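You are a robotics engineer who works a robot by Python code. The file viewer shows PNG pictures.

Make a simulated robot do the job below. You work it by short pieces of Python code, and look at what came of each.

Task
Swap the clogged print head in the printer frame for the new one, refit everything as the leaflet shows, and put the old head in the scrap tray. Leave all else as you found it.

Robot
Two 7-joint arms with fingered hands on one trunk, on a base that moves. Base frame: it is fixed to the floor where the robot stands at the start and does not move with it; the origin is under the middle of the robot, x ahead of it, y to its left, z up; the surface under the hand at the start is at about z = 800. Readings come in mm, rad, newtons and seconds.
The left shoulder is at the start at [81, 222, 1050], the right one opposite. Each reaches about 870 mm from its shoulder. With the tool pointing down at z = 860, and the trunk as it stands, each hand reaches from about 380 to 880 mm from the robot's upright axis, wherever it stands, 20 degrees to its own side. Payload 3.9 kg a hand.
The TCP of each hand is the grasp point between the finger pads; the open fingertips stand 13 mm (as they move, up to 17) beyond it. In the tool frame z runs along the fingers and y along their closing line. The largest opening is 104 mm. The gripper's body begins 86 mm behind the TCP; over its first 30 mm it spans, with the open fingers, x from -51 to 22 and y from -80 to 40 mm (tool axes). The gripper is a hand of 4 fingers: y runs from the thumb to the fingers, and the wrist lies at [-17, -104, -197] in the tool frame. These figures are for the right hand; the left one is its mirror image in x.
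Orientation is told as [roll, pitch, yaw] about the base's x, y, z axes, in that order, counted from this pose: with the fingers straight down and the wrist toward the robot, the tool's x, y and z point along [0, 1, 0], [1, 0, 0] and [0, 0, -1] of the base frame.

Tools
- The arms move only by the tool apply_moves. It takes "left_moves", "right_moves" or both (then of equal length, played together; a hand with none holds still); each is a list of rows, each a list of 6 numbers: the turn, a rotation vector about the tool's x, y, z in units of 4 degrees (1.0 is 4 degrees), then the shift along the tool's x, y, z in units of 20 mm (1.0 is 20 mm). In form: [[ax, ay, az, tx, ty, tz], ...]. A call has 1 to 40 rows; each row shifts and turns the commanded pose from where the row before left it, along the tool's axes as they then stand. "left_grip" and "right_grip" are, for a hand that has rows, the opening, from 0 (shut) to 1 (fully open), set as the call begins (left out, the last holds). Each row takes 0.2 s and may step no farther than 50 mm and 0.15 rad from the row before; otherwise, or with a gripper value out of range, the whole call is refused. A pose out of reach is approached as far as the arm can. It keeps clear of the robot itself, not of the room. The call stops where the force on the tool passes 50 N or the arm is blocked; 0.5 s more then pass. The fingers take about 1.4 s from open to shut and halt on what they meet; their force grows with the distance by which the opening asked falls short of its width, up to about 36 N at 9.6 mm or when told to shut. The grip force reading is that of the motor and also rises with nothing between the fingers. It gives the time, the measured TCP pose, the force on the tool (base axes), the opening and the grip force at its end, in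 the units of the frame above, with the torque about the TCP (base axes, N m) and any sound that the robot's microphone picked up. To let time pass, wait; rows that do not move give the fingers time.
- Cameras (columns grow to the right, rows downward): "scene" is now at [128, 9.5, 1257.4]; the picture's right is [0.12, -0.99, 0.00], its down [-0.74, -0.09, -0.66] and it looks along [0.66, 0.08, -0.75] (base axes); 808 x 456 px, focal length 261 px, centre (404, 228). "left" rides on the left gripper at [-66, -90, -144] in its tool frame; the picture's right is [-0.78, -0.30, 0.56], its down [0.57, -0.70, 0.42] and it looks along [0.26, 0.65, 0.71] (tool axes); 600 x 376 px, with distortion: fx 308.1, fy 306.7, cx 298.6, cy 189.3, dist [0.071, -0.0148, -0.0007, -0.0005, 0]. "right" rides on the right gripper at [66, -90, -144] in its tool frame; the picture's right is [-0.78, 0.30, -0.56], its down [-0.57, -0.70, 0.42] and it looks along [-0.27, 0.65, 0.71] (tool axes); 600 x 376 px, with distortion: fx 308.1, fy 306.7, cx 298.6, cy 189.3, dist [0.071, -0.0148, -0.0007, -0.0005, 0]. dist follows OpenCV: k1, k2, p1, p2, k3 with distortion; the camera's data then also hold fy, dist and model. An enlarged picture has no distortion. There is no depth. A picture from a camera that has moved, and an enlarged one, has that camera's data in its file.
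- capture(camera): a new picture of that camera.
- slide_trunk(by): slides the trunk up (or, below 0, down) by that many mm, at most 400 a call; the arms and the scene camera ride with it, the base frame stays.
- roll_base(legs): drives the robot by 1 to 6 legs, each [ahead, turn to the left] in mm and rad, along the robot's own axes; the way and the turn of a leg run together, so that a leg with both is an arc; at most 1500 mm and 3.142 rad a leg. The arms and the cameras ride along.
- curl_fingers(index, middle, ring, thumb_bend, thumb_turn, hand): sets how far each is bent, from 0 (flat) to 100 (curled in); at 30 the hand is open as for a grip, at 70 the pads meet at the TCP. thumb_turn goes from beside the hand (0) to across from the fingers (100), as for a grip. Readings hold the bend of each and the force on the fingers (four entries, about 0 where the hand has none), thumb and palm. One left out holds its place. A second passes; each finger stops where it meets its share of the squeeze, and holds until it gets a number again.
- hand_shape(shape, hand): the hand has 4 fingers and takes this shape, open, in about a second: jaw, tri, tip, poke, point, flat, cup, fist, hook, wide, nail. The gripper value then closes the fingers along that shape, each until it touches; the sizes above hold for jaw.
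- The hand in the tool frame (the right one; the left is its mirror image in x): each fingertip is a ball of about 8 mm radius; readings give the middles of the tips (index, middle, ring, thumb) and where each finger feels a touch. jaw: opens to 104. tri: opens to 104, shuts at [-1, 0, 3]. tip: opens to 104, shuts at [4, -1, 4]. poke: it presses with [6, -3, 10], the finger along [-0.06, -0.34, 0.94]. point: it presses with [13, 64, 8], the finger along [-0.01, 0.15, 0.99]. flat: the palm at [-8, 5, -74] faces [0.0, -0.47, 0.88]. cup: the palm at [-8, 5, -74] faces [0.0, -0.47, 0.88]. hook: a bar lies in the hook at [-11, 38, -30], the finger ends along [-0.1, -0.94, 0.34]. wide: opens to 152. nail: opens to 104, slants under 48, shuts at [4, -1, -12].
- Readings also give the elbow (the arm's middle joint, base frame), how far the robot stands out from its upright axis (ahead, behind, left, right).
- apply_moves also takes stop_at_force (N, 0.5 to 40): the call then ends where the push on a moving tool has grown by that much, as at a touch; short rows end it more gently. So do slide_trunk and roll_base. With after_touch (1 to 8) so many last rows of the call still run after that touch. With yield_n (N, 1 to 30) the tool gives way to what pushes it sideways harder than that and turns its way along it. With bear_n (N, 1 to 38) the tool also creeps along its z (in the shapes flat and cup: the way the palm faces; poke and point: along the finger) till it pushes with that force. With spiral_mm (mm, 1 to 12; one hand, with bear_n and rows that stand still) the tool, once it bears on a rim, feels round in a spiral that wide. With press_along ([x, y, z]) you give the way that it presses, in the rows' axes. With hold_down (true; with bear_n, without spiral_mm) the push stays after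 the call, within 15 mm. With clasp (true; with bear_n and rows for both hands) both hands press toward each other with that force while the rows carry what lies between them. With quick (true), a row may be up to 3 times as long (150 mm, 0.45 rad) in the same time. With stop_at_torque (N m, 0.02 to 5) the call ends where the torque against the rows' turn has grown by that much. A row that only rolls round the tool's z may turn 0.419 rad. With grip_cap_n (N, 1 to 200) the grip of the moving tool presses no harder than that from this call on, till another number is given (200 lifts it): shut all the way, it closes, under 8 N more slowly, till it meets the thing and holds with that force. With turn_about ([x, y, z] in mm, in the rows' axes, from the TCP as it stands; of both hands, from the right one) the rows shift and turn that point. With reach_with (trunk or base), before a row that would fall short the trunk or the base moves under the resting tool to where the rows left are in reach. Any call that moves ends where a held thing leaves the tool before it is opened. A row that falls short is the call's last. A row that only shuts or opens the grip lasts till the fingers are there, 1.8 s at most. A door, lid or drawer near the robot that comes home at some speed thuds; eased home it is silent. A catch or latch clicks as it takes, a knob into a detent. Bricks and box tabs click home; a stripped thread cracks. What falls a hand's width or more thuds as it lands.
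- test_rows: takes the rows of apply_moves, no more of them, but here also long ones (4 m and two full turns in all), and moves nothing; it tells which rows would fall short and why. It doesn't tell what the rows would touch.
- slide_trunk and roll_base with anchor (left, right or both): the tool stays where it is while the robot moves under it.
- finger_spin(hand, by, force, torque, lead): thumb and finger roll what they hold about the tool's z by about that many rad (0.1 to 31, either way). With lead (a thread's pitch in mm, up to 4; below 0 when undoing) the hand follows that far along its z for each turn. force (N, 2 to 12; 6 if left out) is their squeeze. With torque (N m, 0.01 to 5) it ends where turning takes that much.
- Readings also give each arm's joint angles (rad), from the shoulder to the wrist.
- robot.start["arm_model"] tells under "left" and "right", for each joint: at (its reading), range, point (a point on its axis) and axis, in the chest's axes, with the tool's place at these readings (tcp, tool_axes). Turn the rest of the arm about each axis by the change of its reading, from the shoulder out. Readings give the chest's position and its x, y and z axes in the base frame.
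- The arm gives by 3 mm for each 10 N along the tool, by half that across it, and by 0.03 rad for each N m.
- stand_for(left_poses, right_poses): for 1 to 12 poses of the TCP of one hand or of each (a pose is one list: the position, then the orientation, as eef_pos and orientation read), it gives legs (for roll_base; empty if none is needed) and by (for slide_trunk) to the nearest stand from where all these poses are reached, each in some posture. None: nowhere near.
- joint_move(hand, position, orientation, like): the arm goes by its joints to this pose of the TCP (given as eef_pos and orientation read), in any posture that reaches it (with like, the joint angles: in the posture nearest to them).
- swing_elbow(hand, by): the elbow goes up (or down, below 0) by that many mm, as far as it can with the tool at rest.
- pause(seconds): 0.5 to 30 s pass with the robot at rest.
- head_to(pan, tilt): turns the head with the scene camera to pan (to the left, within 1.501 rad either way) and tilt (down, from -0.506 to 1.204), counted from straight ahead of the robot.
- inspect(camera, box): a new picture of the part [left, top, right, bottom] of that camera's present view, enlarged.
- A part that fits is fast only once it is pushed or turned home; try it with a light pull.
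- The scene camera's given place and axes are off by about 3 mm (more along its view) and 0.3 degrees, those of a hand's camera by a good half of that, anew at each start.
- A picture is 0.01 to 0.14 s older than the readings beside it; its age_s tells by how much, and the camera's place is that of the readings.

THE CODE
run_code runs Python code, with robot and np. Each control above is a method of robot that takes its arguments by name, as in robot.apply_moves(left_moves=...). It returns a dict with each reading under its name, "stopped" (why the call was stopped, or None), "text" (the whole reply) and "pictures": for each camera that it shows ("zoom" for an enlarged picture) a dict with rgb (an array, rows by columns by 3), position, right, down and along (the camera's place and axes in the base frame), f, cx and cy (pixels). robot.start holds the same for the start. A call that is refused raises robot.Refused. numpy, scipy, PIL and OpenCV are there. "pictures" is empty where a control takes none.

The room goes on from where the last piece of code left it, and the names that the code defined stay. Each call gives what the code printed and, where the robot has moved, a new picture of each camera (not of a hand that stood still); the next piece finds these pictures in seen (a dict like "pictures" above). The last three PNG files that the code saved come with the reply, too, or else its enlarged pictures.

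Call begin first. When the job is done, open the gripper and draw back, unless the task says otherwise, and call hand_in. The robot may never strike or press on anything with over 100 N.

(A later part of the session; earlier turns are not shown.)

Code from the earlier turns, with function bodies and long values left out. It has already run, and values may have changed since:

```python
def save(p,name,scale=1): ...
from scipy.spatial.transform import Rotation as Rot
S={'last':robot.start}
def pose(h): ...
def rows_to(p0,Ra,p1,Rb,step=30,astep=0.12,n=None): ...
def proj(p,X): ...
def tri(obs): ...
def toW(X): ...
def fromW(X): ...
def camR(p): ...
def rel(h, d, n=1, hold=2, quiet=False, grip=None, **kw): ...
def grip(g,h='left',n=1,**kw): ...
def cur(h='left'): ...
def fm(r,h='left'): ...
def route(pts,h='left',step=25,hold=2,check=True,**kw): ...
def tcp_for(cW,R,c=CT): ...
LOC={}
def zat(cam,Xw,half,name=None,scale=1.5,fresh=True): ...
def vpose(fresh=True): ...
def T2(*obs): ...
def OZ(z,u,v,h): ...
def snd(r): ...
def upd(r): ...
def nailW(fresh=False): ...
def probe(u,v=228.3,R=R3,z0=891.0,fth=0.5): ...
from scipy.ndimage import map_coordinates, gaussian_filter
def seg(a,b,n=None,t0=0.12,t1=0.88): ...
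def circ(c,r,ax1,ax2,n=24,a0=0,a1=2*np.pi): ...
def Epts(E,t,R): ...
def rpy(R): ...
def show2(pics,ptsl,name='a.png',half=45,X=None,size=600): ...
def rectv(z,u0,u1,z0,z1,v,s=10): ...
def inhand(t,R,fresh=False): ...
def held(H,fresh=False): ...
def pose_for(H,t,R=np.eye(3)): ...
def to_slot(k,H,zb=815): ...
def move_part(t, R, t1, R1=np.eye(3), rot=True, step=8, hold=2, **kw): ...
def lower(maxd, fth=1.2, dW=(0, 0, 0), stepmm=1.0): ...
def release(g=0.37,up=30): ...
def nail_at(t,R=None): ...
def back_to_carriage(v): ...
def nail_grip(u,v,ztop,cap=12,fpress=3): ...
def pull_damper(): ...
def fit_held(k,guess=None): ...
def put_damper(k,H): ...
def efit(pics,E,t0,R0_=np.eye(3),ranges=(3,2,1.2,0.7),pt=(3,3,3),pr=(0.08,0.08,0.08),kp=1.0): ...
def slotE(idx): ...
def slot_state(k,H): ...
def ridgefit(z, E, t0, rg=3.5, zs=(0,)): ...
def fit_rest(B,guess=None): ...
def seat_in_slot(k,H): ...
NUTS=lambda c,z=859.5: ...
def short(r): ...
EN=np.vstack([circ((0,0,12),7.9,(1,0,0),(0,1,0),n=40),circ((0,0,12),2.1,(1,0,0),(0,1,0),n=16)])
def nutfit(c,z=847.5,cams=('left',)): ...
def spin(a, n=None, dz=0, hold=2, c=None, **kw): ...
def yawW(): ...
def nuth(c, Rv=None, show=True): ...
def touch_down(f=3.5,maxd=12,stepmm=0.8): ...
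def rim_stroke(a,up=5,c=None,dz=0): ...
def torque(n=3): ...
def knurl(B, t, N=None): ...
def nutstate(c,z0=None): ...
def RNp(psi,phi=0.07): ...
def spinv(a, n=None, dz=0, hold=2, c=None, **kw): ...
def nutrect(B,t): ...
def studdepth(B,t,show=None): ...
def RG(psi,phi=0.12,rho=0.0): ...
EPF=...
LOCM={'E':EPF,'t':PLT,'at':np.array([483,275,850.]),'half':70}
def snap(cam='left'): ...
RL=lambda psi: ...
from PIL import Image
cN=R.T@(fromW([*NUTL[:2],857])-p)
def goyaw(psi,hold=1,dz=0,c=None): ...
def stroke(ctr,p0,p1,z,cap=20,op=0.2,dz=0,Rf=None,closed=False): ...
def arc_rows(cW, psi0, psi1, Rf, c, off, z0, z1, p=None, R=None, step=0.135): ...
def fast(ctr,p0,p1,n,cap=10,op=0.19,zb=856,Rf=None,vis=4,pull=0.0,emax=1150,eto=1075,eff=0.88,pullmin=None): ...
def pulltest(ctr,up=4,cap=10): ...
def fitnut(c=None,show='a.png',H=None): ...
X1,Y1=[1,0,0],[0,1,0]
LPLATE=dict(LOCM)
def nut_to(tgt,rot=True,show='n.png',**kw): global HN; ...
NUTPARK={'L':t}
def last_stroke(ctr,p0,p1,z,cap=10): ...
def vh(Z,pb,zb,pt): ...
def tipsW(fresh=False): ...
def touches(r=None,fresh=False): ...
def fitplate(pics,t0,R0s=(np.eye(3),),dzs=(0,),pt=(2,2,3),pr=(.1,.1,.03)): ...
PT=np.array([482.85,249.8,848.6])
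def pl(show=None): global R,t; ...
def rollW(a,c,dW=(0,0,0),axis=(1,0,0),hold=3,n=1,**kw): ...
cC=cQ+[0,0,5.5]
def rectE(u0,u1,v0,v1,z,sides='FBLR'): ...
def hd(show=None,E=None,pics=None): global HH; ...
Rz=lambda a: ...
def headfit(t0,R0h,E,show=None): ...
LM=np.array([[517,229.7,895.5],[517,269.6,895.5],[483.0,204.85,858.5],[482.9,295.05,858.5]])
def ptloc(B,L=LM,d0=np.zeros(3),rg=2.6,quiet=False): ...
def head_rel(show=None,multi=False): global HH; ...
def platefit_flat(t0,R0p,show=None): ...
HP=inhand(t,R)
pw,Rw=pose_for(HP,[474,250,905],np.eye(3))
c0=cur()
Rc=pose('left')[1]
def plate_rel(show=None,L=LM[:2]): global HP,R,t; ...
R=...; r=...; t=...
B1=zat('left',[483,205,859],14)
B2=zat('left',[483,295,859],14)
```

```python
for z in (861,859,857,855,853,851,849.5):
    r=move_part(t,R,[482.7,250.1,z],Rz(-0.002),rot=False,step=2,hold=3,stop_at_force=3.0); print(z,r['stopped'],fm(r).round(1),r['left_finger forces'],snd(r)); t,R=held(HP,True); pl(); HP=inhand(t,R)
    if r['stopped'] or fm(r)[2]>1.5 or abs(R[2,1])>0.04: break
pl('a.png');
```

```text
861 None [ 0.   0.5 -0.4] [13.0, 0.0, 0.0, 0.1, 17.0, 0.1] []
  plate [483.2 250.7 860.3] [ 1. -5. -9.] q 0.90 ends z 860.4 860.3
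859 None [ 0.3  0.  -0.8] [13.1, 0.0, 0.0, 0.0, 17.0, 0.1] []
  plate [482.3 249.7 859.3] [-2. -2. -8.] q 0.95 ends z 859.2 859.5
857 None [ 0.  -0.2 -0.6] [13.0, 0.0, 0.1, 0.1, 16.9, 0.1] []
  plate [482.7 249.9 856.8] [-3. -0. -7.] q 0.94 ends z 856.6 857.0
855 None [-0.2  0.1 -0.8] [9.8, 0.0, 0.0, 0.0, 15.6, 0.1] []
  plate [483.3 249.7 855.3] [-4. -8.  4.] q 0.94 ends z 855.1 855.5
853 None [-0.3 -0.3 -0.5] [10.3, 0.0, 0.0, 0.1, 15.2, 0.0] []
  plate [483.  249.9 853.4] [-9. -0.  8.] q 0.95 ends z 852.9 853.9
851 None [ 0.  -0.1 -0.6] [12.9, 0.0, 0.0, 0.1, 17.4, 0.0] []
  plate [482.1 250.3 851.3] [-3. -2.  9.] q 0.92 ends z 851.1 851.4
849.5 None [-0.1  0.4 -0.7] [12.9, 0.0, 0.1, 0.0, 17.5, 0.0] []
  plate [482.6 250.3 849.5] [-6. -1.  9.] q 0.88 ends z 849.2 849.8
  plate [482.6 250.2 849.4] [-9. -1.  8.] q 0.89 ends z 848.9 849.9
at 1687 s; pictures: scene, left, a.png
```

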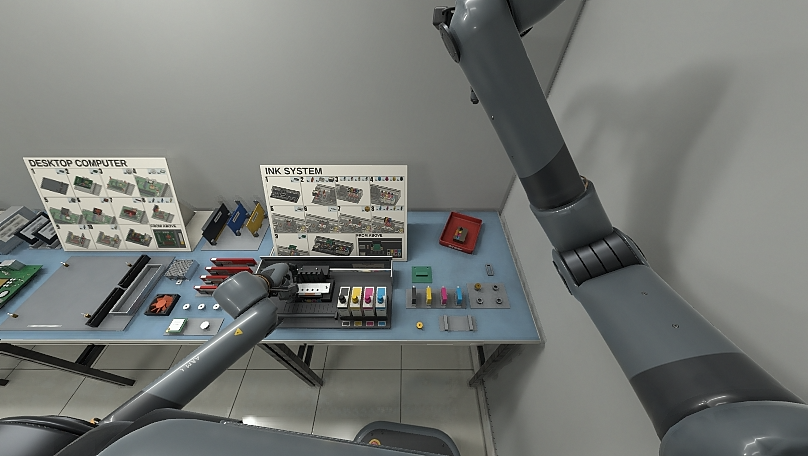

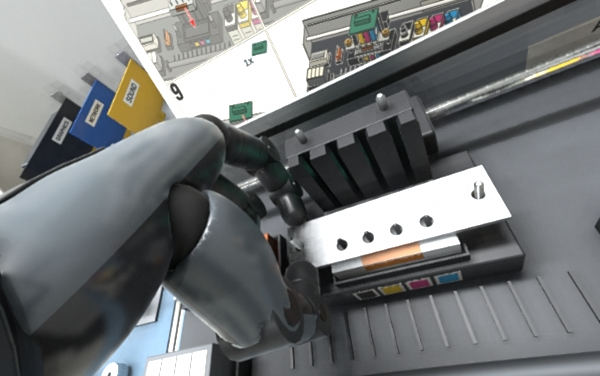

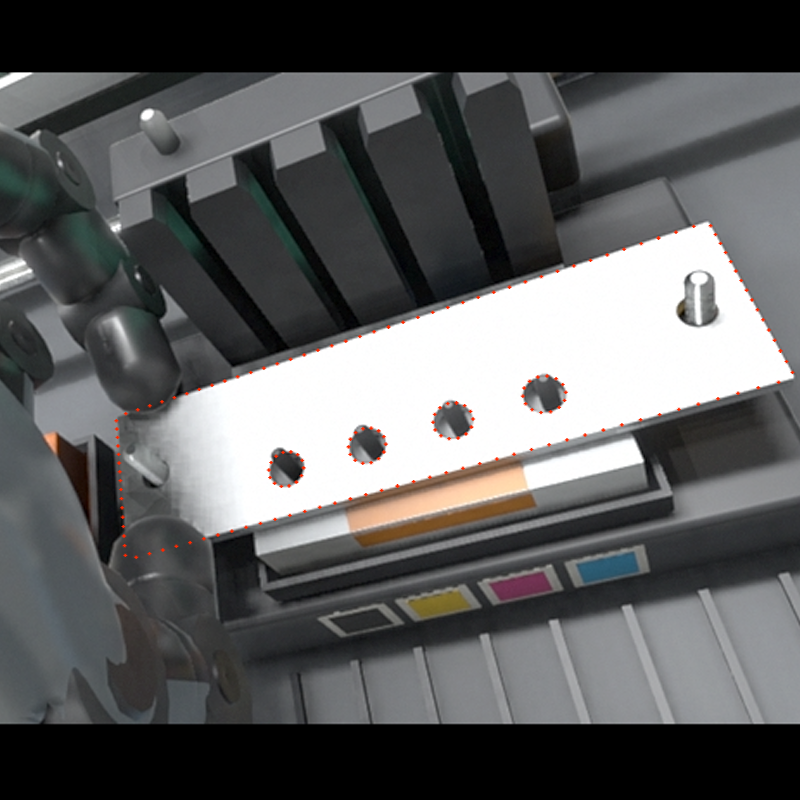

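```python
rel('left',[0,0,-0.5],hold=1,quiet=True); r=grip(0.32,n=3); touches(r,True); pl()
r=rel('left',[0,0,16],n=6,hold=1,stop_at_force=4); r=rel('left',[0,3,40],n=4,hold=2)
A=zat('scene',[483,255,850],75); B=zat('left',[483,255,850],85)
t,R,q=fitplate([A,B],PT,dzs=(0,1)); print(LOC['left']['n'],LOC['scene']['n']); PT2=(t.copy(),R.copy())
show2([A,B],[Epts(EPF,t,R)]*2,X=t,half=62,size=750)
```

```text
l t1689.8 W [483.1 298.3 840.4] o(mrad) [-135.   -2.  254.] F [ 0.1  0.4 -0.1] gap 33.7 gF 0.1   
   tips [[507.7, 296.8, 854.3], [476.3, 313.8, 884.9], [466.6, 332.3, 891.2], [459.3, 292.3, 853.5]]
   touch [None, None, None, None] [0.0, 0.0, 0.0, 0.1, 0.0, 0.1] F [-0.1 -0.   0. ] gap 33.7
  plate [483.2 250.4 848.5] [-4. 11.  5.] q 0.96 ends z 848.3 848.8
l t1691.6 W [482.7 297.9 856.2] o(mrad) [-135.   -4.  254.] F [0.1 1.2 0. ] gap 33.7 gF 0.1   
l t1692.9 W [482.2 299.4 895.9] o(mrad) [-135.   -2.  254.] F [ 0.3  0.6 -0.4] gap 33.7 gF 0.0   
  plate [483.2 250.2 848.3] [-1. 14.  7.] q 0.97 ends z 848.3 848.4
190 286
at 1693 s; pictures: scene, left, a.png
```

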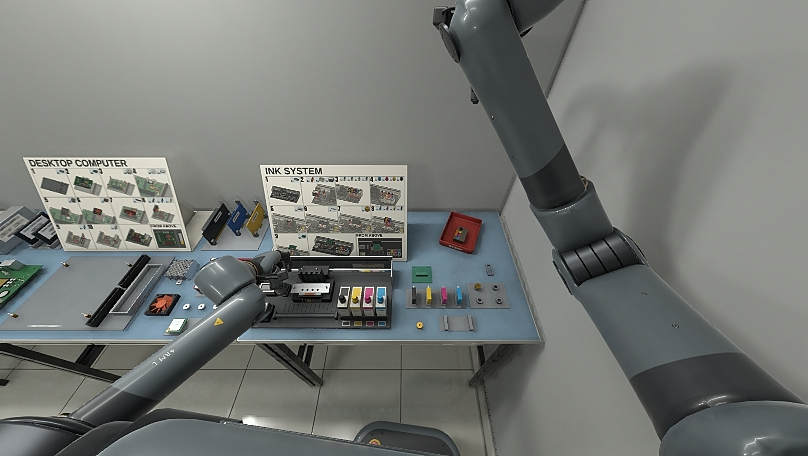

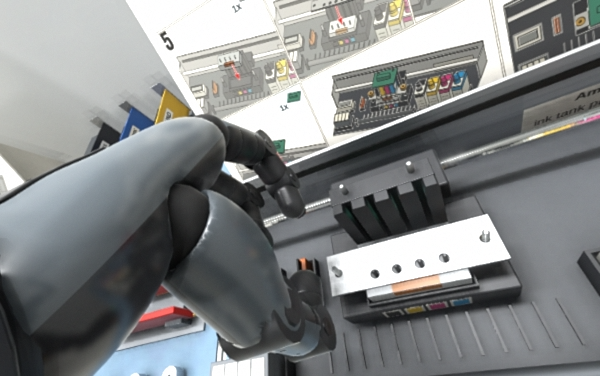

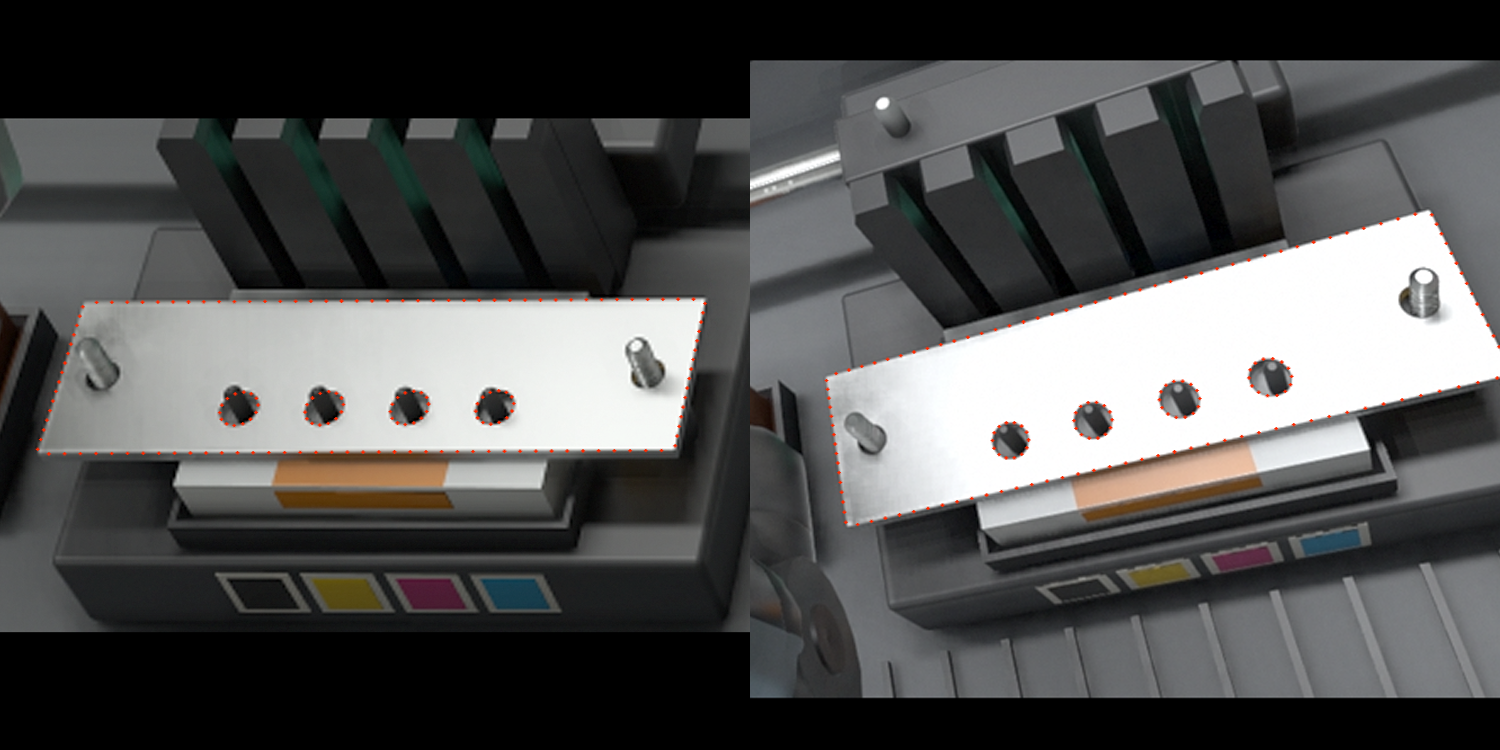

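```python
r=upd(robot.hand_shape(shape='tip',hand='left')); r=grip(0.24,n=2)
Rg=RL(-0.3); t=NUTPARK['R'][0].copy()
route([(cur()+[0,0,45],pose('left')[1]),([450,120,950],RL(0.0)),([405,-35,930],Rg),(tcp_for([t[0],t[1],850],Rg,cN),Rg)],step=25)
def nutflat(t0,show=None,pz=0.6):
    B=zat('left',t0+[0,0,7],30)
    res=[efit([B],EN,t0+[du,dv,0],pt=(2,2,pz),pr=(.001,)*3,ranges=(1.5,0.8,0.5)) for du in (-2.5,0,2.5) for dv in (-2.5,0,2.5)]
    t,_,q=max(res,key=lambda o:o[2]); print('  nut',t.round(1),'q %.2f'%q,'n',LOC['left']['n'])
    if show: show2([B],[Epts(EN,t,np.eye(3))],X=t+[0,0,6],half=24,name=show)
    return t
t=nutflat(t,pz=0.01)
for dz,g in ((26,0.24),(16,0.21),(12.5,0.18)):
    if g!=0.24: upd(robot.apply_moves(left_moves=[[0]*6],left_grip=g))
    p,Rt=vpose(False); pw=tcp_for(t+[0,0,dz],Rg,cN)
    r=upd(robot.apply_moves(left_moves=rows_to(p,Rt,fromW(pw),Rg,5,0.05)+[[0]*6]*2,stop_at_force=2.5)); t=nutflat(t,'n.png',pz=0.01)
    print(dz,(tipsW()-t)[[0,3]].round(1).tolist(),r['left_finger forces'],r['stopped'])
    if r['stopped']: break
```

```text
l t1696.0 W [482.4 299.3 895.8] o(mrad) [-135.   -2.  254.] F [-0.4 -0.1 -0.2] gap 21.6 gF 0.0   
l t1700.7 W [394.2 -50.2 855.2] o(mrad) [ 307. -185. -304.] F [-0.5 -1.4  1. ] gap 22.0 gF 0.2   
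  elbow [138.7, 304.0, 1022.8] [0.194, 0.394, -1.311, 1.869, -0.599, -1.489, 1.164]
  nut [392.2 -51.3 801. ] q 1.00 n 0
  nut [391.4 -51.8 801. ] q 0.98 n 0
26 [[18.8, -9.9, 27.2], [-17.7, 8.9, 25.2]] [0.1, 0.0, 0.0, 0.0, 0.0, 0.0] None
  nut [392.1 -51.9 801. ] q 1.00 n 0
16 [[15.2, -9.0, 17.0], [-19.3, 8.5, 15.0]] [0.0, 0.0, 0.1, 0.0, 0.1, 0.1] None
  nut [391.1 -52.3 801. ] q 0.96 n 0
12.5 [[16.0, -8.4, 13.6], [-13.9, 9.1, 11.3]] [0.0, 0.0, 0.1, 0.1, 0.0, 0.0] None
at 1706 s; pictures: scene, left, n.png
```

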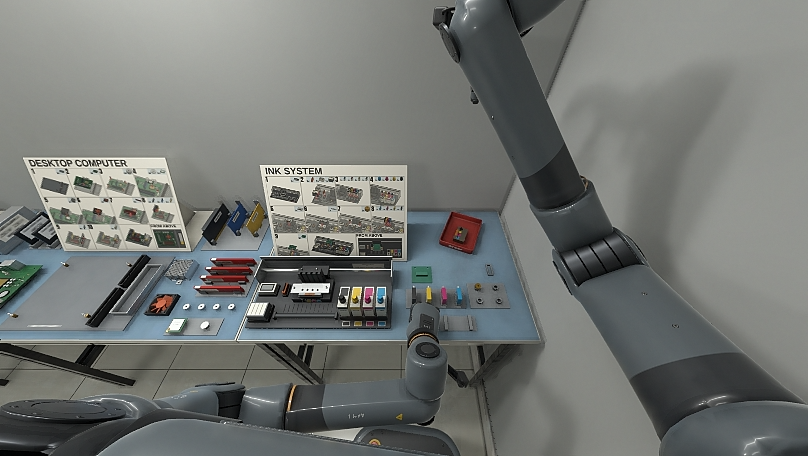

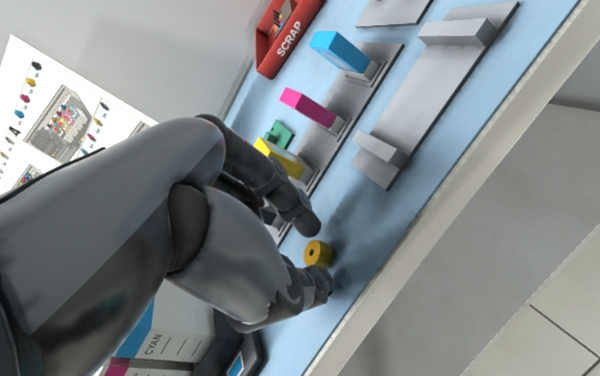

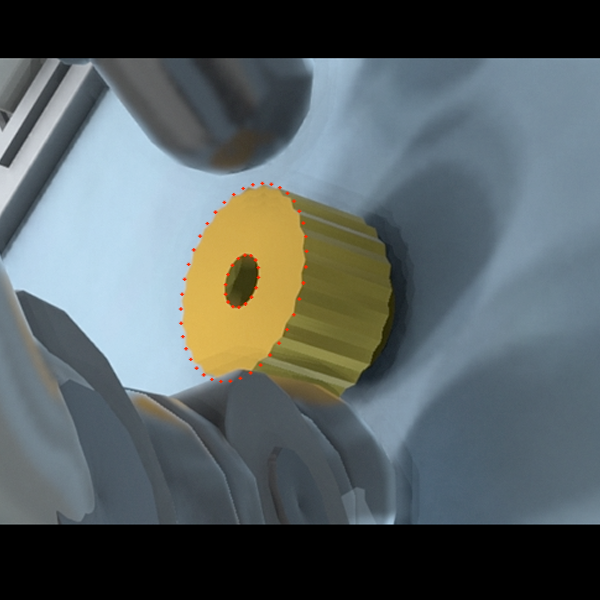

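```python
r=lower(6,fth=1.8,stepmm=1.0,dW=(-0.5,-0.2,0)); t=nutflat(t,pz=0.01); print((tipsW()-t)[[0,3]].round(1).tolist(),r['left_finger forces'])
r=grip(0.0,n=4,grip_cap_n=8); touches(r,True); print((tipsW()-t)[[0,3]].round(1).tolist())
r=rel('left',[0,0,10],n=4,hold=4); print(r['left_finger forces']); t,Rn,q=fitnut(show='n.png'); HN=inhand(t,Rn); print((tipsW()-t)[[0,3]].round(1).tolist())
```

```text
lowered 2.0 F [-0.4 -0.   2.6] []
  nut [391.  -53.2 801. ] q 0.96 n 0
[[13.7, -9.5, 13.3], [-16.1, 8.0, 11.0]] [0.0, 0.0, 0.0, 0.0, 3.4, 0.1]
l t1710.2 W [392.5 -50.2 817. ] o(mrad) [ 297. -178. -299.] F [-0.8  0.4  1. ] gap 9.3 gF 4.0   
   tips [[404.1, -62.1, 812.0], [378.8, -52.5, 868.1], [377.9, -34.9, 880.3], [381.8, -45.6, 810.4]]
   touch [[398.9, -57.9, 812.3], None, None, [387.1, -47.9, 809.4]] [3.5, 0.0, 0.0, 0.0, 4.0, 0.0] F [-0.4 -0.   1.7] gap 9.3
[[13.1, -8.8, 11.0], [-9.2, 7.7, 9.4]]
l t1711.9 W [392.3 -49.6 824.9] o(mrad) [ 297. -178. -299.] F [ 0.1 -0.   0.3] gap 9.3 gF 3.3   
[3.4, 0.1, 0.0, 0.0, 3.3, 0.1]
  nut [392.6 -52.1 810.7] [ 1. 63.  0.] q 0.79 rel [-1.5 -0.1 -9.3]
[[13.7, -8.8, 10.6], [-8.8, 6.1, 10.0]]
at 1712 s; pictures: scene, left, n.png
```

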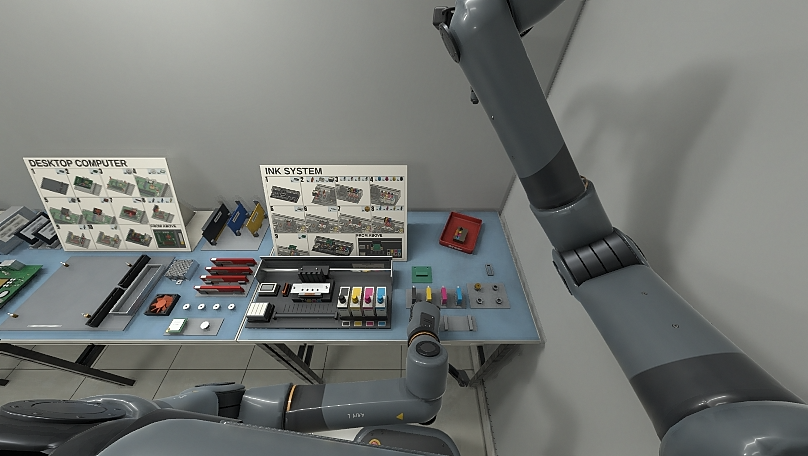

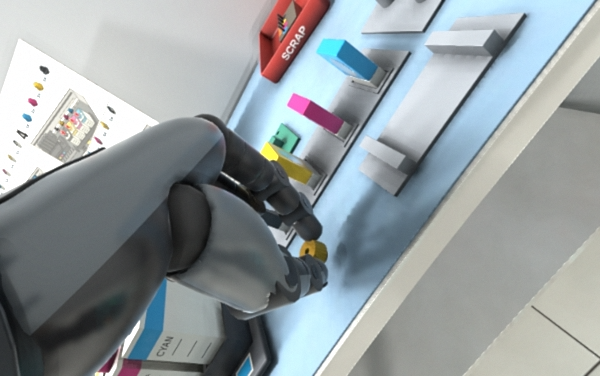

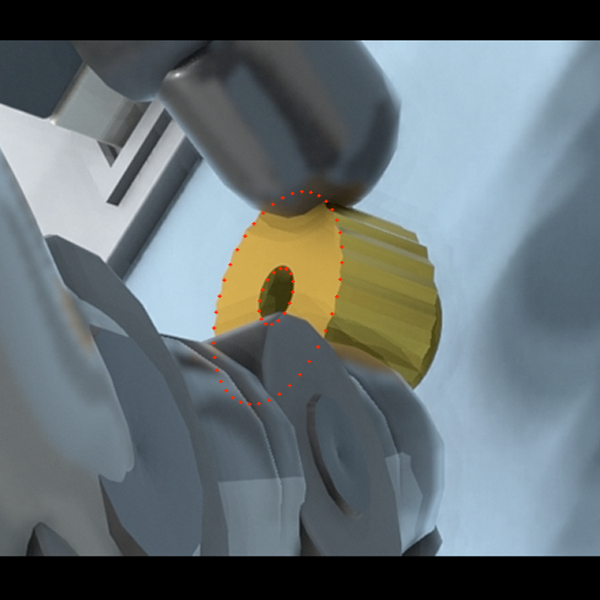

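```python
upd(robot.pause(seconds=3))
for s in (1,-1): r=rel('left',[0,12*s,0],n=1,hold=0,quiet=True)
r=rel('left',[0,0,10],n=1,hold=0,quiet=True); r=rel('left',[0,0,-10],n=1,hold=4); print(r['left_finger forces'])
t0_,R0_n=held(HN,True); t,Rn,q=fitnut(H=HN,show='n.png'); print('shift',(t-t0_).round(2),(tipsW()-t)[[0,3]].round(1).tolist())
```

```text
l t1717.9 W [390.4 -51.9 825.6] o(mrad) [ 297. -177. -299.] F [-0.2 -0.8  0. ] gap 9.9 gF 3.8   
[3.8, 0.0, 0.1, 0.1, 3.4, 0.1]
  nut [389.7 -53.3 810.5] [-25.  43.   1.] q 0.77 rel [-1.7 -0.4 -9.5]
shift [-0.16 -0.29 -0.12] [[13.8, -8.5, 10.7], [-8.7, 6.6, 9.5]]
at 1718 s; pictures: scene, n.png
```

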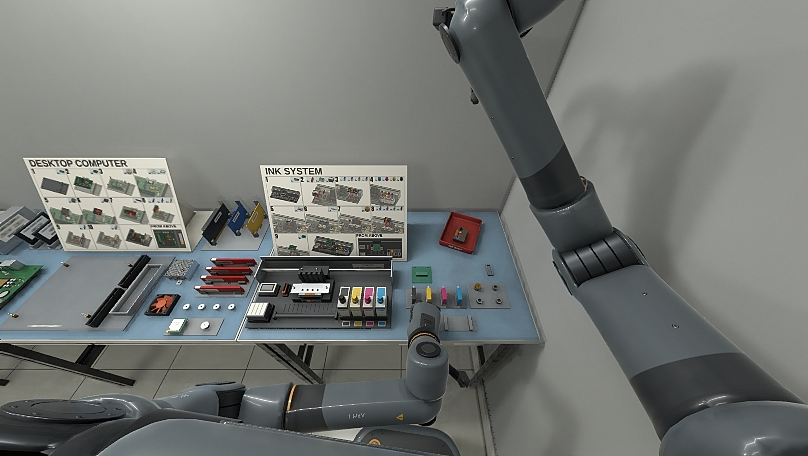

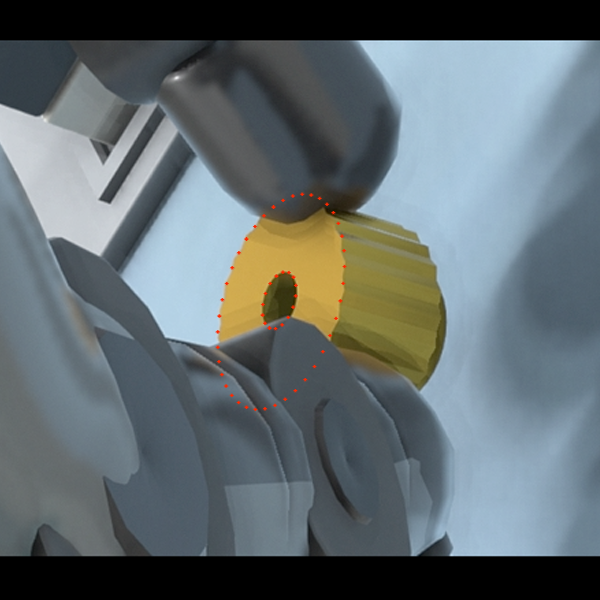

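```python
HN=inhand(t,Rn); LPL2=dict(LPLATE,t=np.array([483.2,250.2,848.3])); E_=LPLATE['E']; Rq=Rz(0.007); LPL2['E']=np.c_[E_[:,:3]@Rq.T,E_[:,3:]@Rq.T]
Rc=pose('left')[1]; Rg=RL(-1.05)
r=route([(cur()+[0,0,50],Rc),([400,-40,935],Rc),([440,150,945],RL(-0.6)),(tcp_for([465,285,925],Rg,cN),Rg),(tcp_for([465,285,900],Rg,cN),Rg)],step=14); print(r['left_finger forces'],snd(r))
LOCM.update(LPL2)
def fitnut2(H,show='n.png',scene=True):
    t0,R0n=held(H,True); B=zat('left',t0+[0,0,6],26,fresh=False); pics=[B]
    if scene: A=zat('scene',t0+[0,0,6],42); pics.append(A)
    d=fromW(t0)-B['position']; d=toW(d/np.linalg.norm(d))
    res=[efit(pics,EN,t0+d*s,Rr,pt=(2,2,2),pr=(.1,.1,.001),ranges=(1.5,0.8,0.5)) for s in (-3,-1.5,0,1.5,3) for Rr in (R0n,np.eye(3))]
    res.sort(key=lambda o:-o[2])
    for t,Rn,q in res[:3]: print('  nut',t.round(1),rpy(Rn)[:2],'q %.2f'%q,'top',(t+Rn@[0,0,12]).round(1),'n',LOC['left']['n'],LOC['scene']['n'])
    t,Rn,q=res[0]; show2(pics,[Epts(EN,t,Rn)]*len(pics),X=t+[0,0,6],half=22,name=show); return t,Rn,q
t,Rn,q=fitnut2(HN); print((tipsW()-t)[[0,3]].round(1).tolist())
```

```text
l t1725.8 W [470.1 287.6 907.2] o(mrad) [  300.  -180. -1051.] F [-0.5  0.1  0.2] gap 11.5 gF 3.8   
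  elbow [38.3, 508.4, 1264.4] [-0.436, 1.508, -0.396, 1.955, -0.347, 0.164, 0.976]
[2.7, 0.0, 0.0, 0.0, 2.6, 0.1] []
  nut [469.7 285.5 889.6] [-9. 84.] q 0.58 top [470.5 284.9 901.5] n -72 287
  nut [469.5 285.4 889.9] [23. 36.] q 0.54 top [469.9 285.1 901.9] n -72 287
  nut [464.  286.9 893.5] [-25.  76.] q 0.47 top [464.8 286.5 905.4] n -72 287
[[0.8, -15.2, 12.6], [-5.0, 11.5, 12.8]]
at 1726 s; pictures: scene, left, n.png
```

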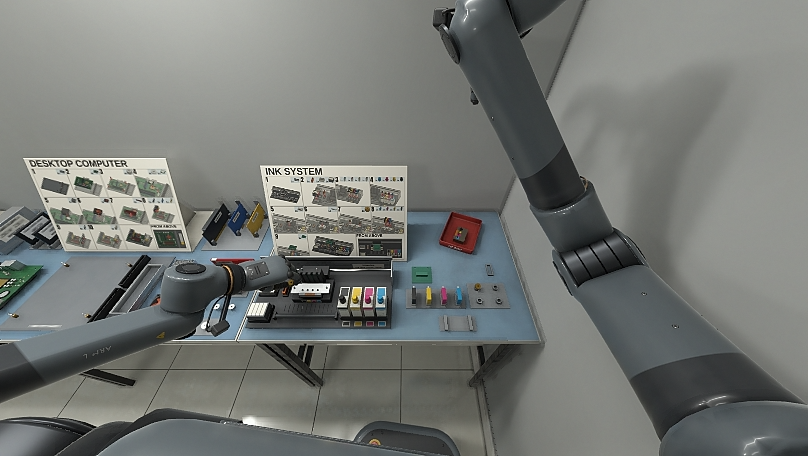

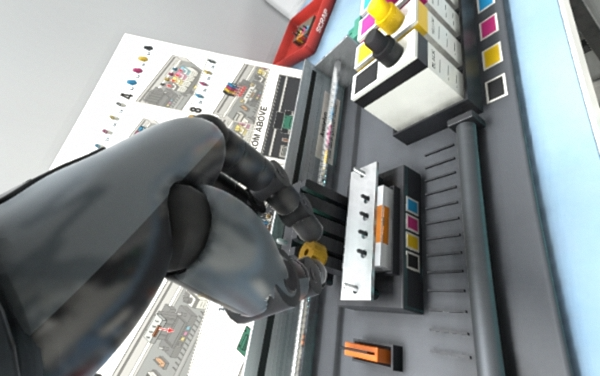

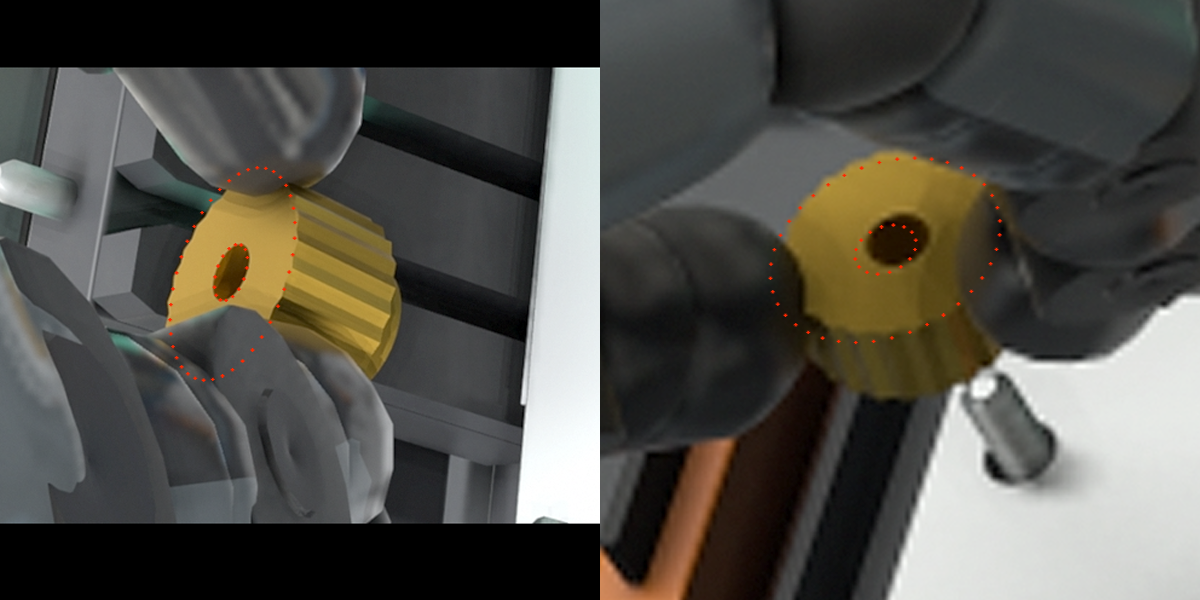

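```python
def blob(Z,X,rg=2.5,dark=False,r=1.0):
    g=np.asarray(Z['rgb'],float); g=-g[...,:2].mean(2) if dark else g.min(2)
    uv=proj(Z,fromW(X))[0]; ppm=Z['f']/((fromW(X)-Z['position'])@Z['along']); w=int((rg+1.5*r)*ppm); x,y=int(round(uv[0])),int(round(uv[1]))
    P=g[y-w:y+w+1,x-w:x+w+1]; s=gaussian_filter(P,0.55*ppm*r)-gaussian_filter(P,1.3*ppm*r); yy,xx=np.mgrid[:P.shape[0],:P.shape[1]]
    s[(xx-w)**2+(yy-w)**2>(rg*ppm)**2]=-1e9; j,i=np.unravel_index(s.argmax(),s.shape)
    for k in range(2):
        rr=np.hypot(xx-i,yy-j)/ppm/r; pk=np.median(P[rr<0.4]); bg=np.median(P[(rr>1.3)&(rr<1.7)]); m=(rr<1.35)*np.clip((P-bg)/(pk-bg)-(0.4 if dark else 0.8),0,0.2)
        i,j=(m*xx).sum()/m.sum(),(m*yy).sum()/m.sum()
    return np.array([x-w+i,y-w+j])
def tri2(obs):
    X,e=tri([(Z,*uv) for Z,uv in obs]); return toW(X),e
ST_L=np.array([482.9,295.05,859.0]); top=t+Rn@[0,0,12]
Bs=zat('left',(ST_L+top)/2,45); As=zat('scene',(ST_L+top)/2,50)
us=[blob(Z,ST_L) for Z in (Bs,As)]; un=[blob(Z,top,dark=True,r=2.1) for Z in (Bs,As)]
Xs,es=tri2(list(zip((Bs,As),us))); Xn,en=tri2(list(zip((Bs,As),un))); print('stud',Xs.round(2),es,'nut top',Xn.round(2),en)
res=efit([Bs],EN,Xn-Rn@[0,0,12],Rn,pt=(1,1,1),pr=(.1,.1,.001),ranges=(1.2,0.8,0.5)); print(res[0].round(1),rpy(res[1]),res[2])
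res2=efit([As],EN,Xn-Rn@[0,0,12],Rn,pt=(1,1,1),pr=(.1,.1,.001),ranges=(1.2,0.8,0.5)); print(res2[0].round(1),rpy(res2[1]),res2[2])
show2([Bs,As],[np.vstack([[Xs],[Xn],Epts(EN,*res[:2])]),np.vstack([[Xs],[Xn],Epts(EN,*res2[:2])])],X=(ST_L+top)/2,half=36,size=750,name='n.png'); print(S['last']['left_finger forces'])
```

```text
stud [482.57 294.56 859.48] [0.15, 0.15] nut top [471.89 284.74 900.4 ] [0.07, 0.07]
[471.2 285.4 888.6] [  18.   96. -748.] 0.6964285714285714
[471.1 285.5 888.5] [   8.   87. -749.] 0.8035714285714286
[2.7, 0.0, 0.0, 0.0, 2.6, 0.1]
at 1726 s; pictures: n.png
```

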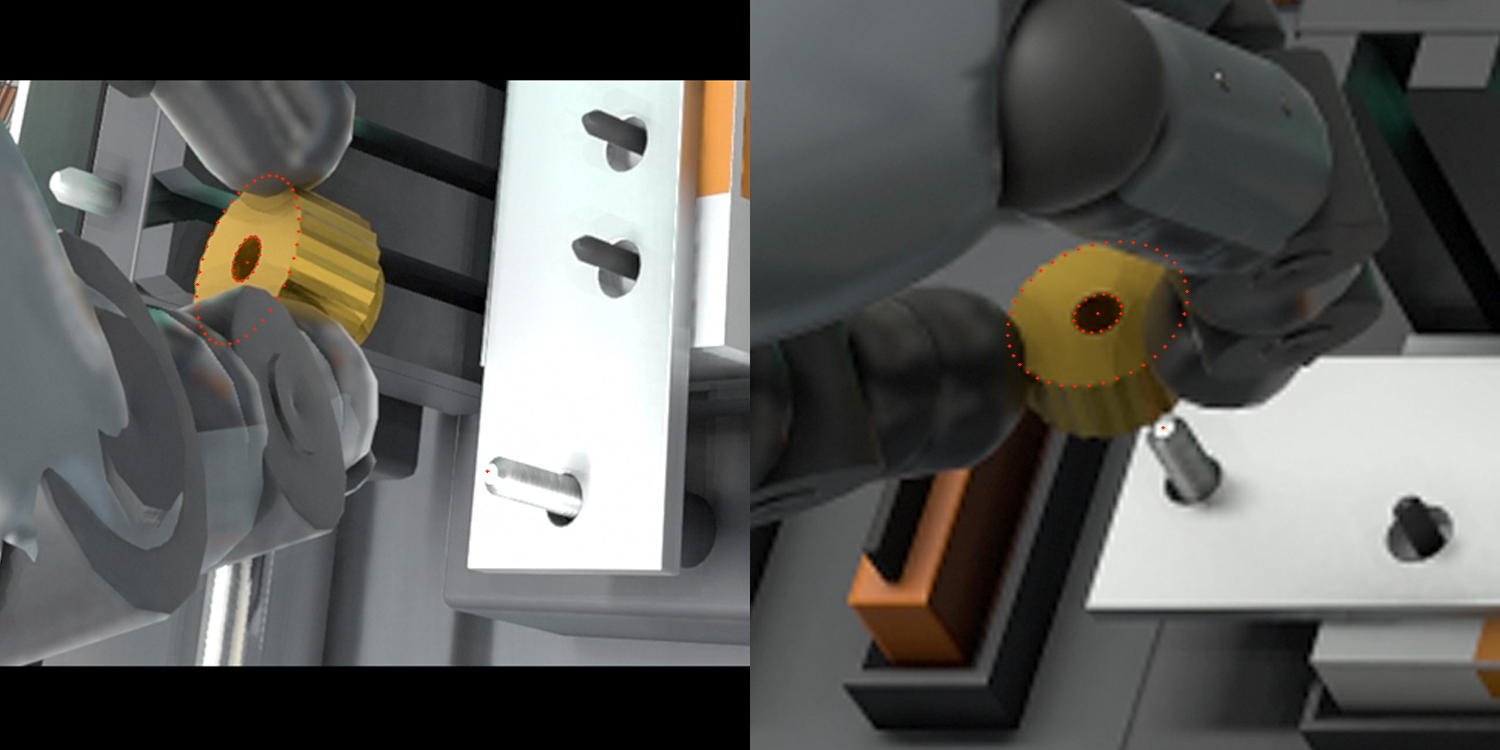

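```python
def nut2(show=None):
    global HN
    t0,R0n=held(HN,True); B=zat('left',t0+[0,0,4],26,fresh=False); A=zat('scene',t0+[0,0,4],42)
    t,Rn,q=max([efit([B,A],EN,t0+dd,R0n,pt=(1.5,1.5,1.5),pr=(.06,.06,.001),ranges=(1.5,0.8,0.5)) for dd in ([0,0,0],[1,0,-1],[-1,0,1])],key=lambda o:o[2])
    print('  nut',t.round(2),rpy(Rn)[:2],'q %.2f'%q,'shift',(t-t0).round(1),'n',LOC['left']['n'],LOC['scene']['n'],S['last']['left_finger forces'][0])
    if q>0.55: HN=inhand(t,Rn)
    if show: show2([B,A],[np.vstack([Epts(EN,t,Rn),circ(t,4.5,Rn[:,0],Rn[:,1],16)[:,:3]])]*2,X=t+[0,0,3],half=22,name=show)
    return t,Rn,q
def upright(Rn): return Rot.from_rotvec(np.cross(Rn[:,2],[0,0,1.])).as_matrix()@Rn
t=(res[0]+res2[0])/2; Rn=Rot.from_rotvec([0.013,0.09,0]).as_matrix(); HN=inhand(t,Rn)
r=move_part(t,Rn,[482.9,294.9,870],upright(Rn),step=6,hold=1); t,Rn,q=nut2()
r=move_part(t,Rn,[482.9,294.9,861.5],upright(Rn),step=4,hold=2); t,Rn,q=nut2('n.png'); print(fm(r).round(1))
```

```text
nut [475.16 288.69 882.61] [14. 56.] q 0.39 shift [ 0.2 -0.1  0.4] n -73 263 0.1
  nut [482.17 294.43 863.59] [-11.  18.] q 0.44 shift [-0.3  0.2  1.3] n -77 265 0.1
[ 0.3 -0.  -0.2]
at 1729 s; pictures: scene, left, n.png
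```

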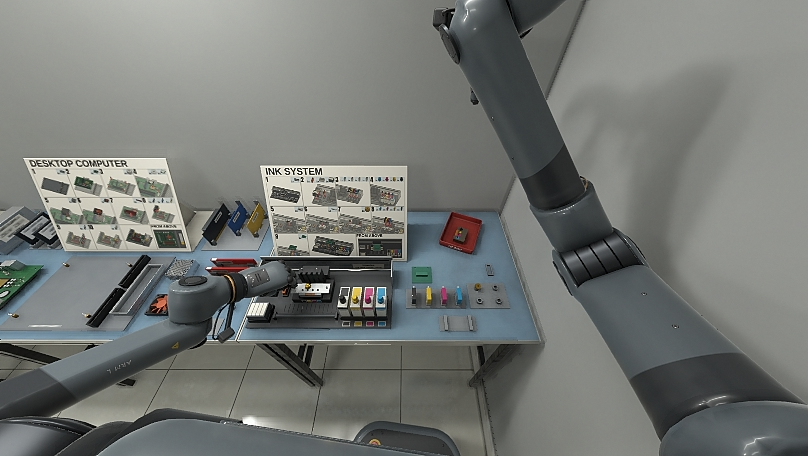

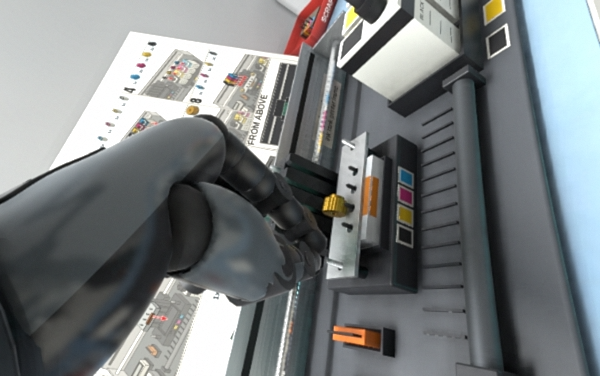

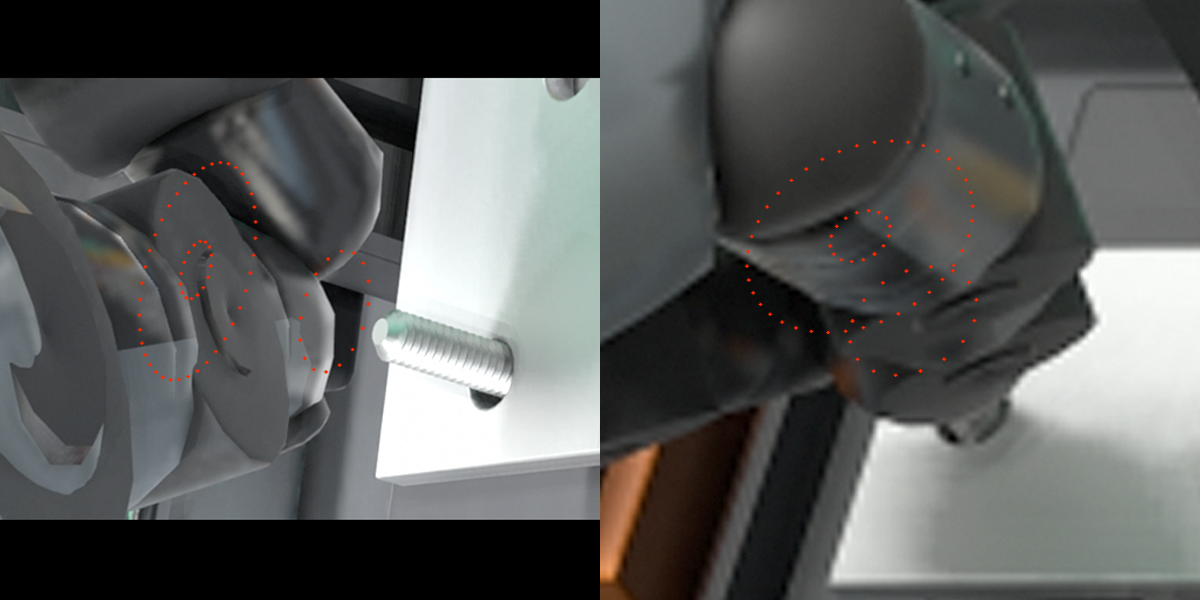

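```python
MISHAP=['nut R slipped from the fingers, fell ~35 mm onto the clamp plate']
print(S['last']['text'][-300:])
rel('left',[-3,10,25],n=4,hold=1); r=grip(0.25,n=2)
A=zat('scene',[488,250,853],45); B=zat('left',[488,250,853],35); A['scale']=1.5; B['scale']=2; save(A,'s.png',1.5); save(B,'z.png',2)
```

```text
out the tool's z of: [4.189, -1.745]
trunk travel left (down, up): [-747.0, 193.0]
robot x, y, heading: [0.5, 2.6, -0.003]
stands out: [749.0, 235.0, 568.0, 302.0]
chest position: [-0.8, 0.5, 1292.8]
chest axes: [[1.0, 0.0, 0.0], [0.0, 1.0, -0.0001], [0.0, 0.0001, 1.0]]
head pan, tilt: [0.12, 0.846]
l t1729.8 W [476.2 305.8 903.5] o(mrad) [  366.  -237. -1066.] F [-0.3 -0.6  0.3] gap 0.0 gF 7.5   
l t1731.0 W [476.3 305.8 903.3] o(mrad) [  366.  -237. -1066.] F [0.5 0.  0.6] gap 28.8 gF 0.0
at 1731 s; pictures: scene, left, s.png, z.png
```

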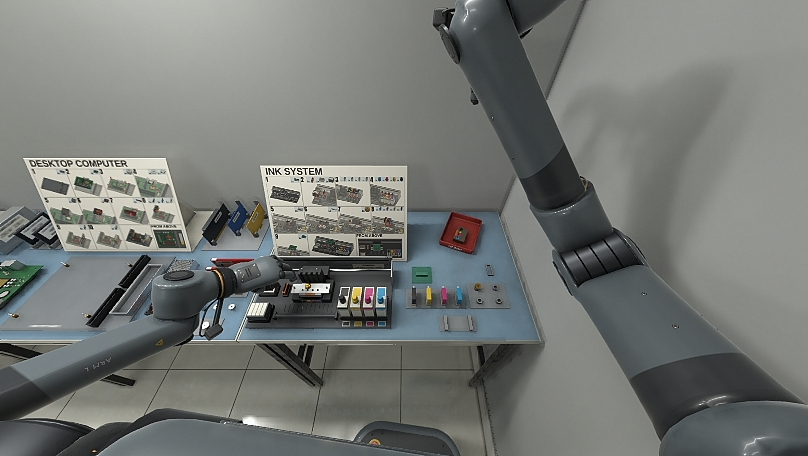

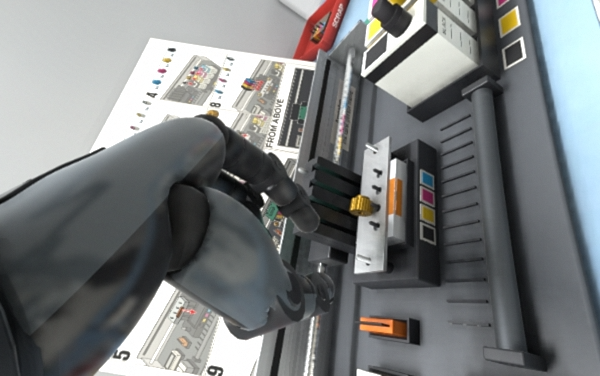

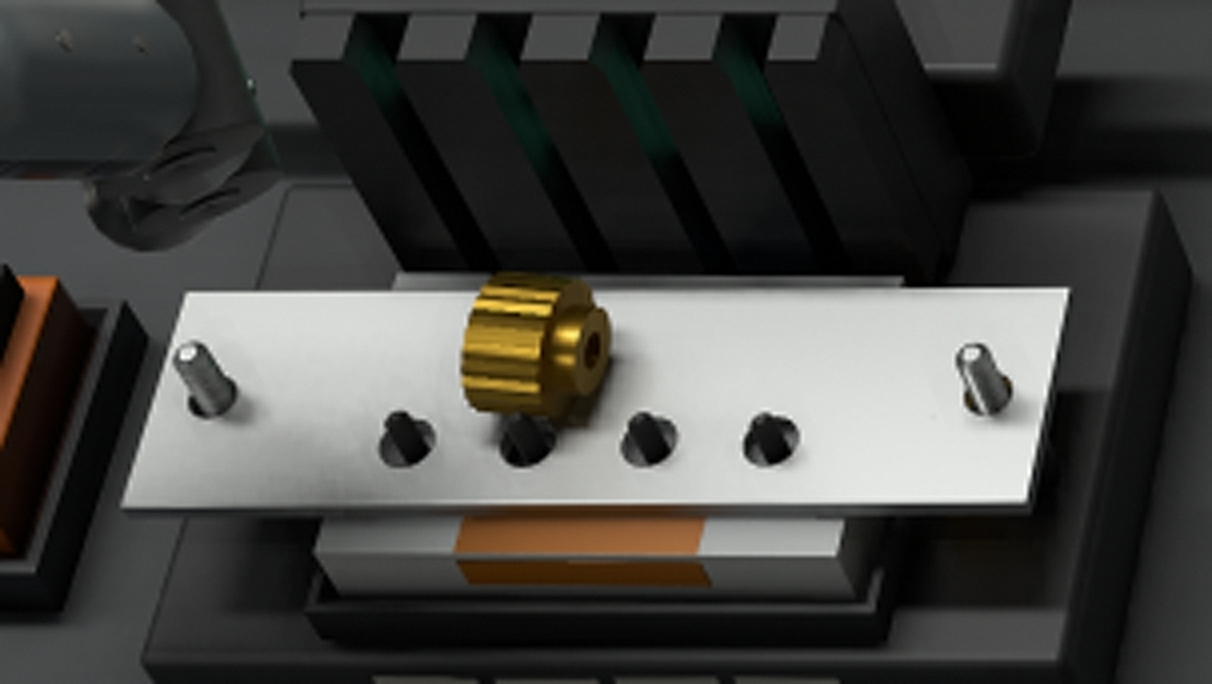

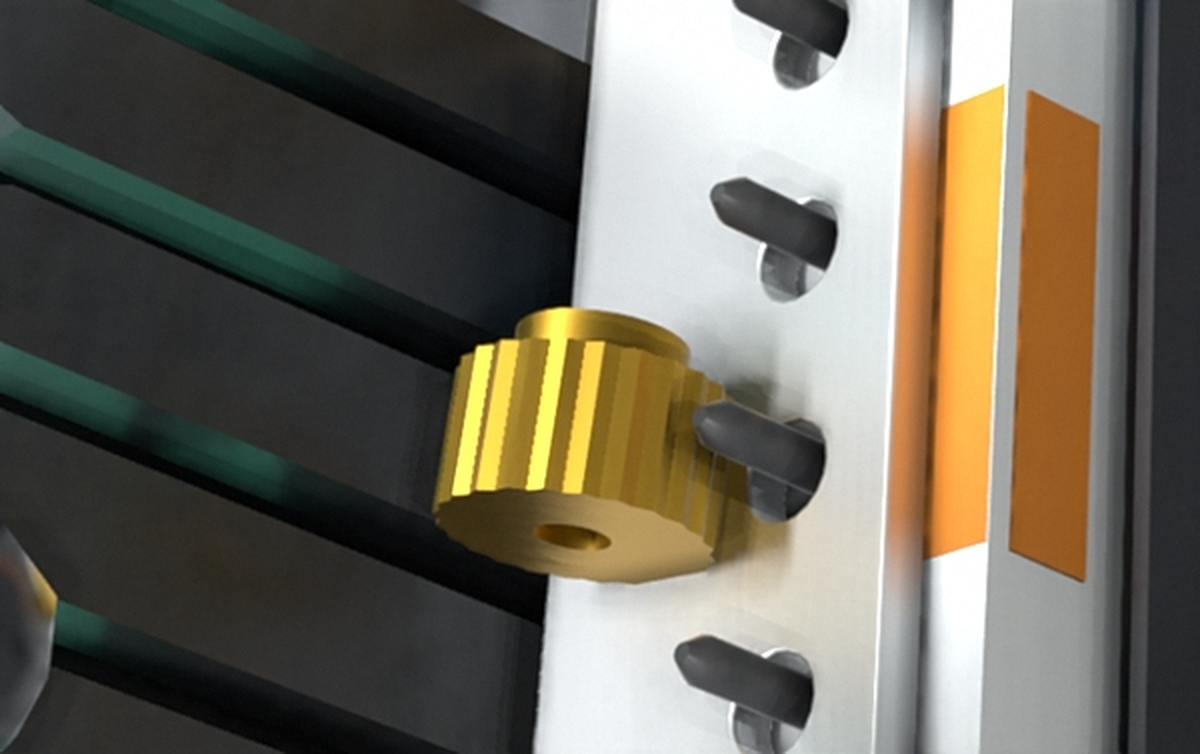

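```python
Xt,e=T2((B,573,537),(A,481,343)); Xc=OZ(A,593,347,856.3); Xt2=OZ(B,573,537,856.3); print('top centre by hand cam',Xt2.round(1),'collar centre by scene',Xc.round(1))
ax=(Xt2-Xc); print(np.linalg.norm(ax),np.arctan2(ax[1],ax[0]))
def Rlie(ang): # nut z axis (collar->top) horizontal at this angle, nut x up
    z=np.array([np.cos(ang),np.sin(ang),0]); x=np.array([0,0,1.]); return np.c_[x,np.cross(z,x),z]
ENB=np.vstack([circ([0,0,12],7.85,X1,Y1,36),circ([0,0,12],2.15,X1,Y1,16),circ([0,0,4],7.85,X1,Y1,14,-0.6,1.6),circ([0,0,0],5,X1,Y1,10,-0.6,1.6)])
ENA=np.vstack([circ([0,0,0],5,X1,Y1,24),circ([0,0,0],2.15,X1,Y1,12),circ([0,0,12],7.85,X1,Y1,14,-0.9,1.9)])
R_=Rlie(np.pi/2); print(R_[:,1])
if R_[0,1]>0:
    ENB=np.vstack([circ([0,0,12],7.85,X1,Y1,36),circ([0,0,12],2.15,X1,Y1,16),circ([0,0,4],7.85,X1,Y1,14,-1.9,0.4),circ([0,0,0],5,X1,Y1,10,-1.9,0.4)])
    ENA=np.vstack([circ([0,0,0],5,X1,Y1,24),circ([0,0,0],2.15,X1,Y1,12),circ([0,0,12],7.85,X1,Y1,14,-1.9,0.6)])
t,Rn,q=efit([B,A],[ENB,ENA],Xc,Rlie(np.arctan2(ax[1],ax[0])),pt=(1.5,1.5,1),pr=(.05,.02,.15),ranges=(1.5,0.8,0.5)); print(t.round(2),Rn[:,2].round(3),q)
show2([B,A],[Epts(ENB,t,Rn),Epts(ENA,t,Rn)],X=t+Rn@[0,0,6],half=20); LIE=(t.copy(),Rn.copy())
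r=grip(0.1,n=3); print(r['left_fingertips'],r['left_finger_gap']); r=grip(0.2,n=2); print(r['left_fingertips'],r['left_finger_gap'])
```

```text
top centre by hand cam [485.2 262.  856.3] collar centre by scene [485.  249.3 856.3]
12.659301393547079 1.5538931024056328
[ 1. -0.  0.]
[484.94 249.55 855.74] [ 0.1   0.99 -0.01] 0.8650793650793651
l t1732.8 W [476.3 305.8 903.3] o(mrad) [  366.  -237. -1068.] F [-0.2 -0.4  0.3] gap 9.6 gF 0.0   
[[-8.4, 12.2, 4.1], [11.4, -2.7, -46.5], [30.1, -6.9, -53.4], [0.1, -13.7, 3.3]] 9.6
l t1733.8 W [476.3 305.8 903.3] o(mrad) [  366.  -237. -1068.] F [-0.2  0.2  0.6] gap 19.5 gF 0.0   
[[-7.8, 17.0, 4.1], [11.4, -2.7, -46.5], [30.1, -6.9, -53.4], [0.7, -18.6, 3.1]] 19.5
at 1734 s; pictures: scene, left, a.png
```

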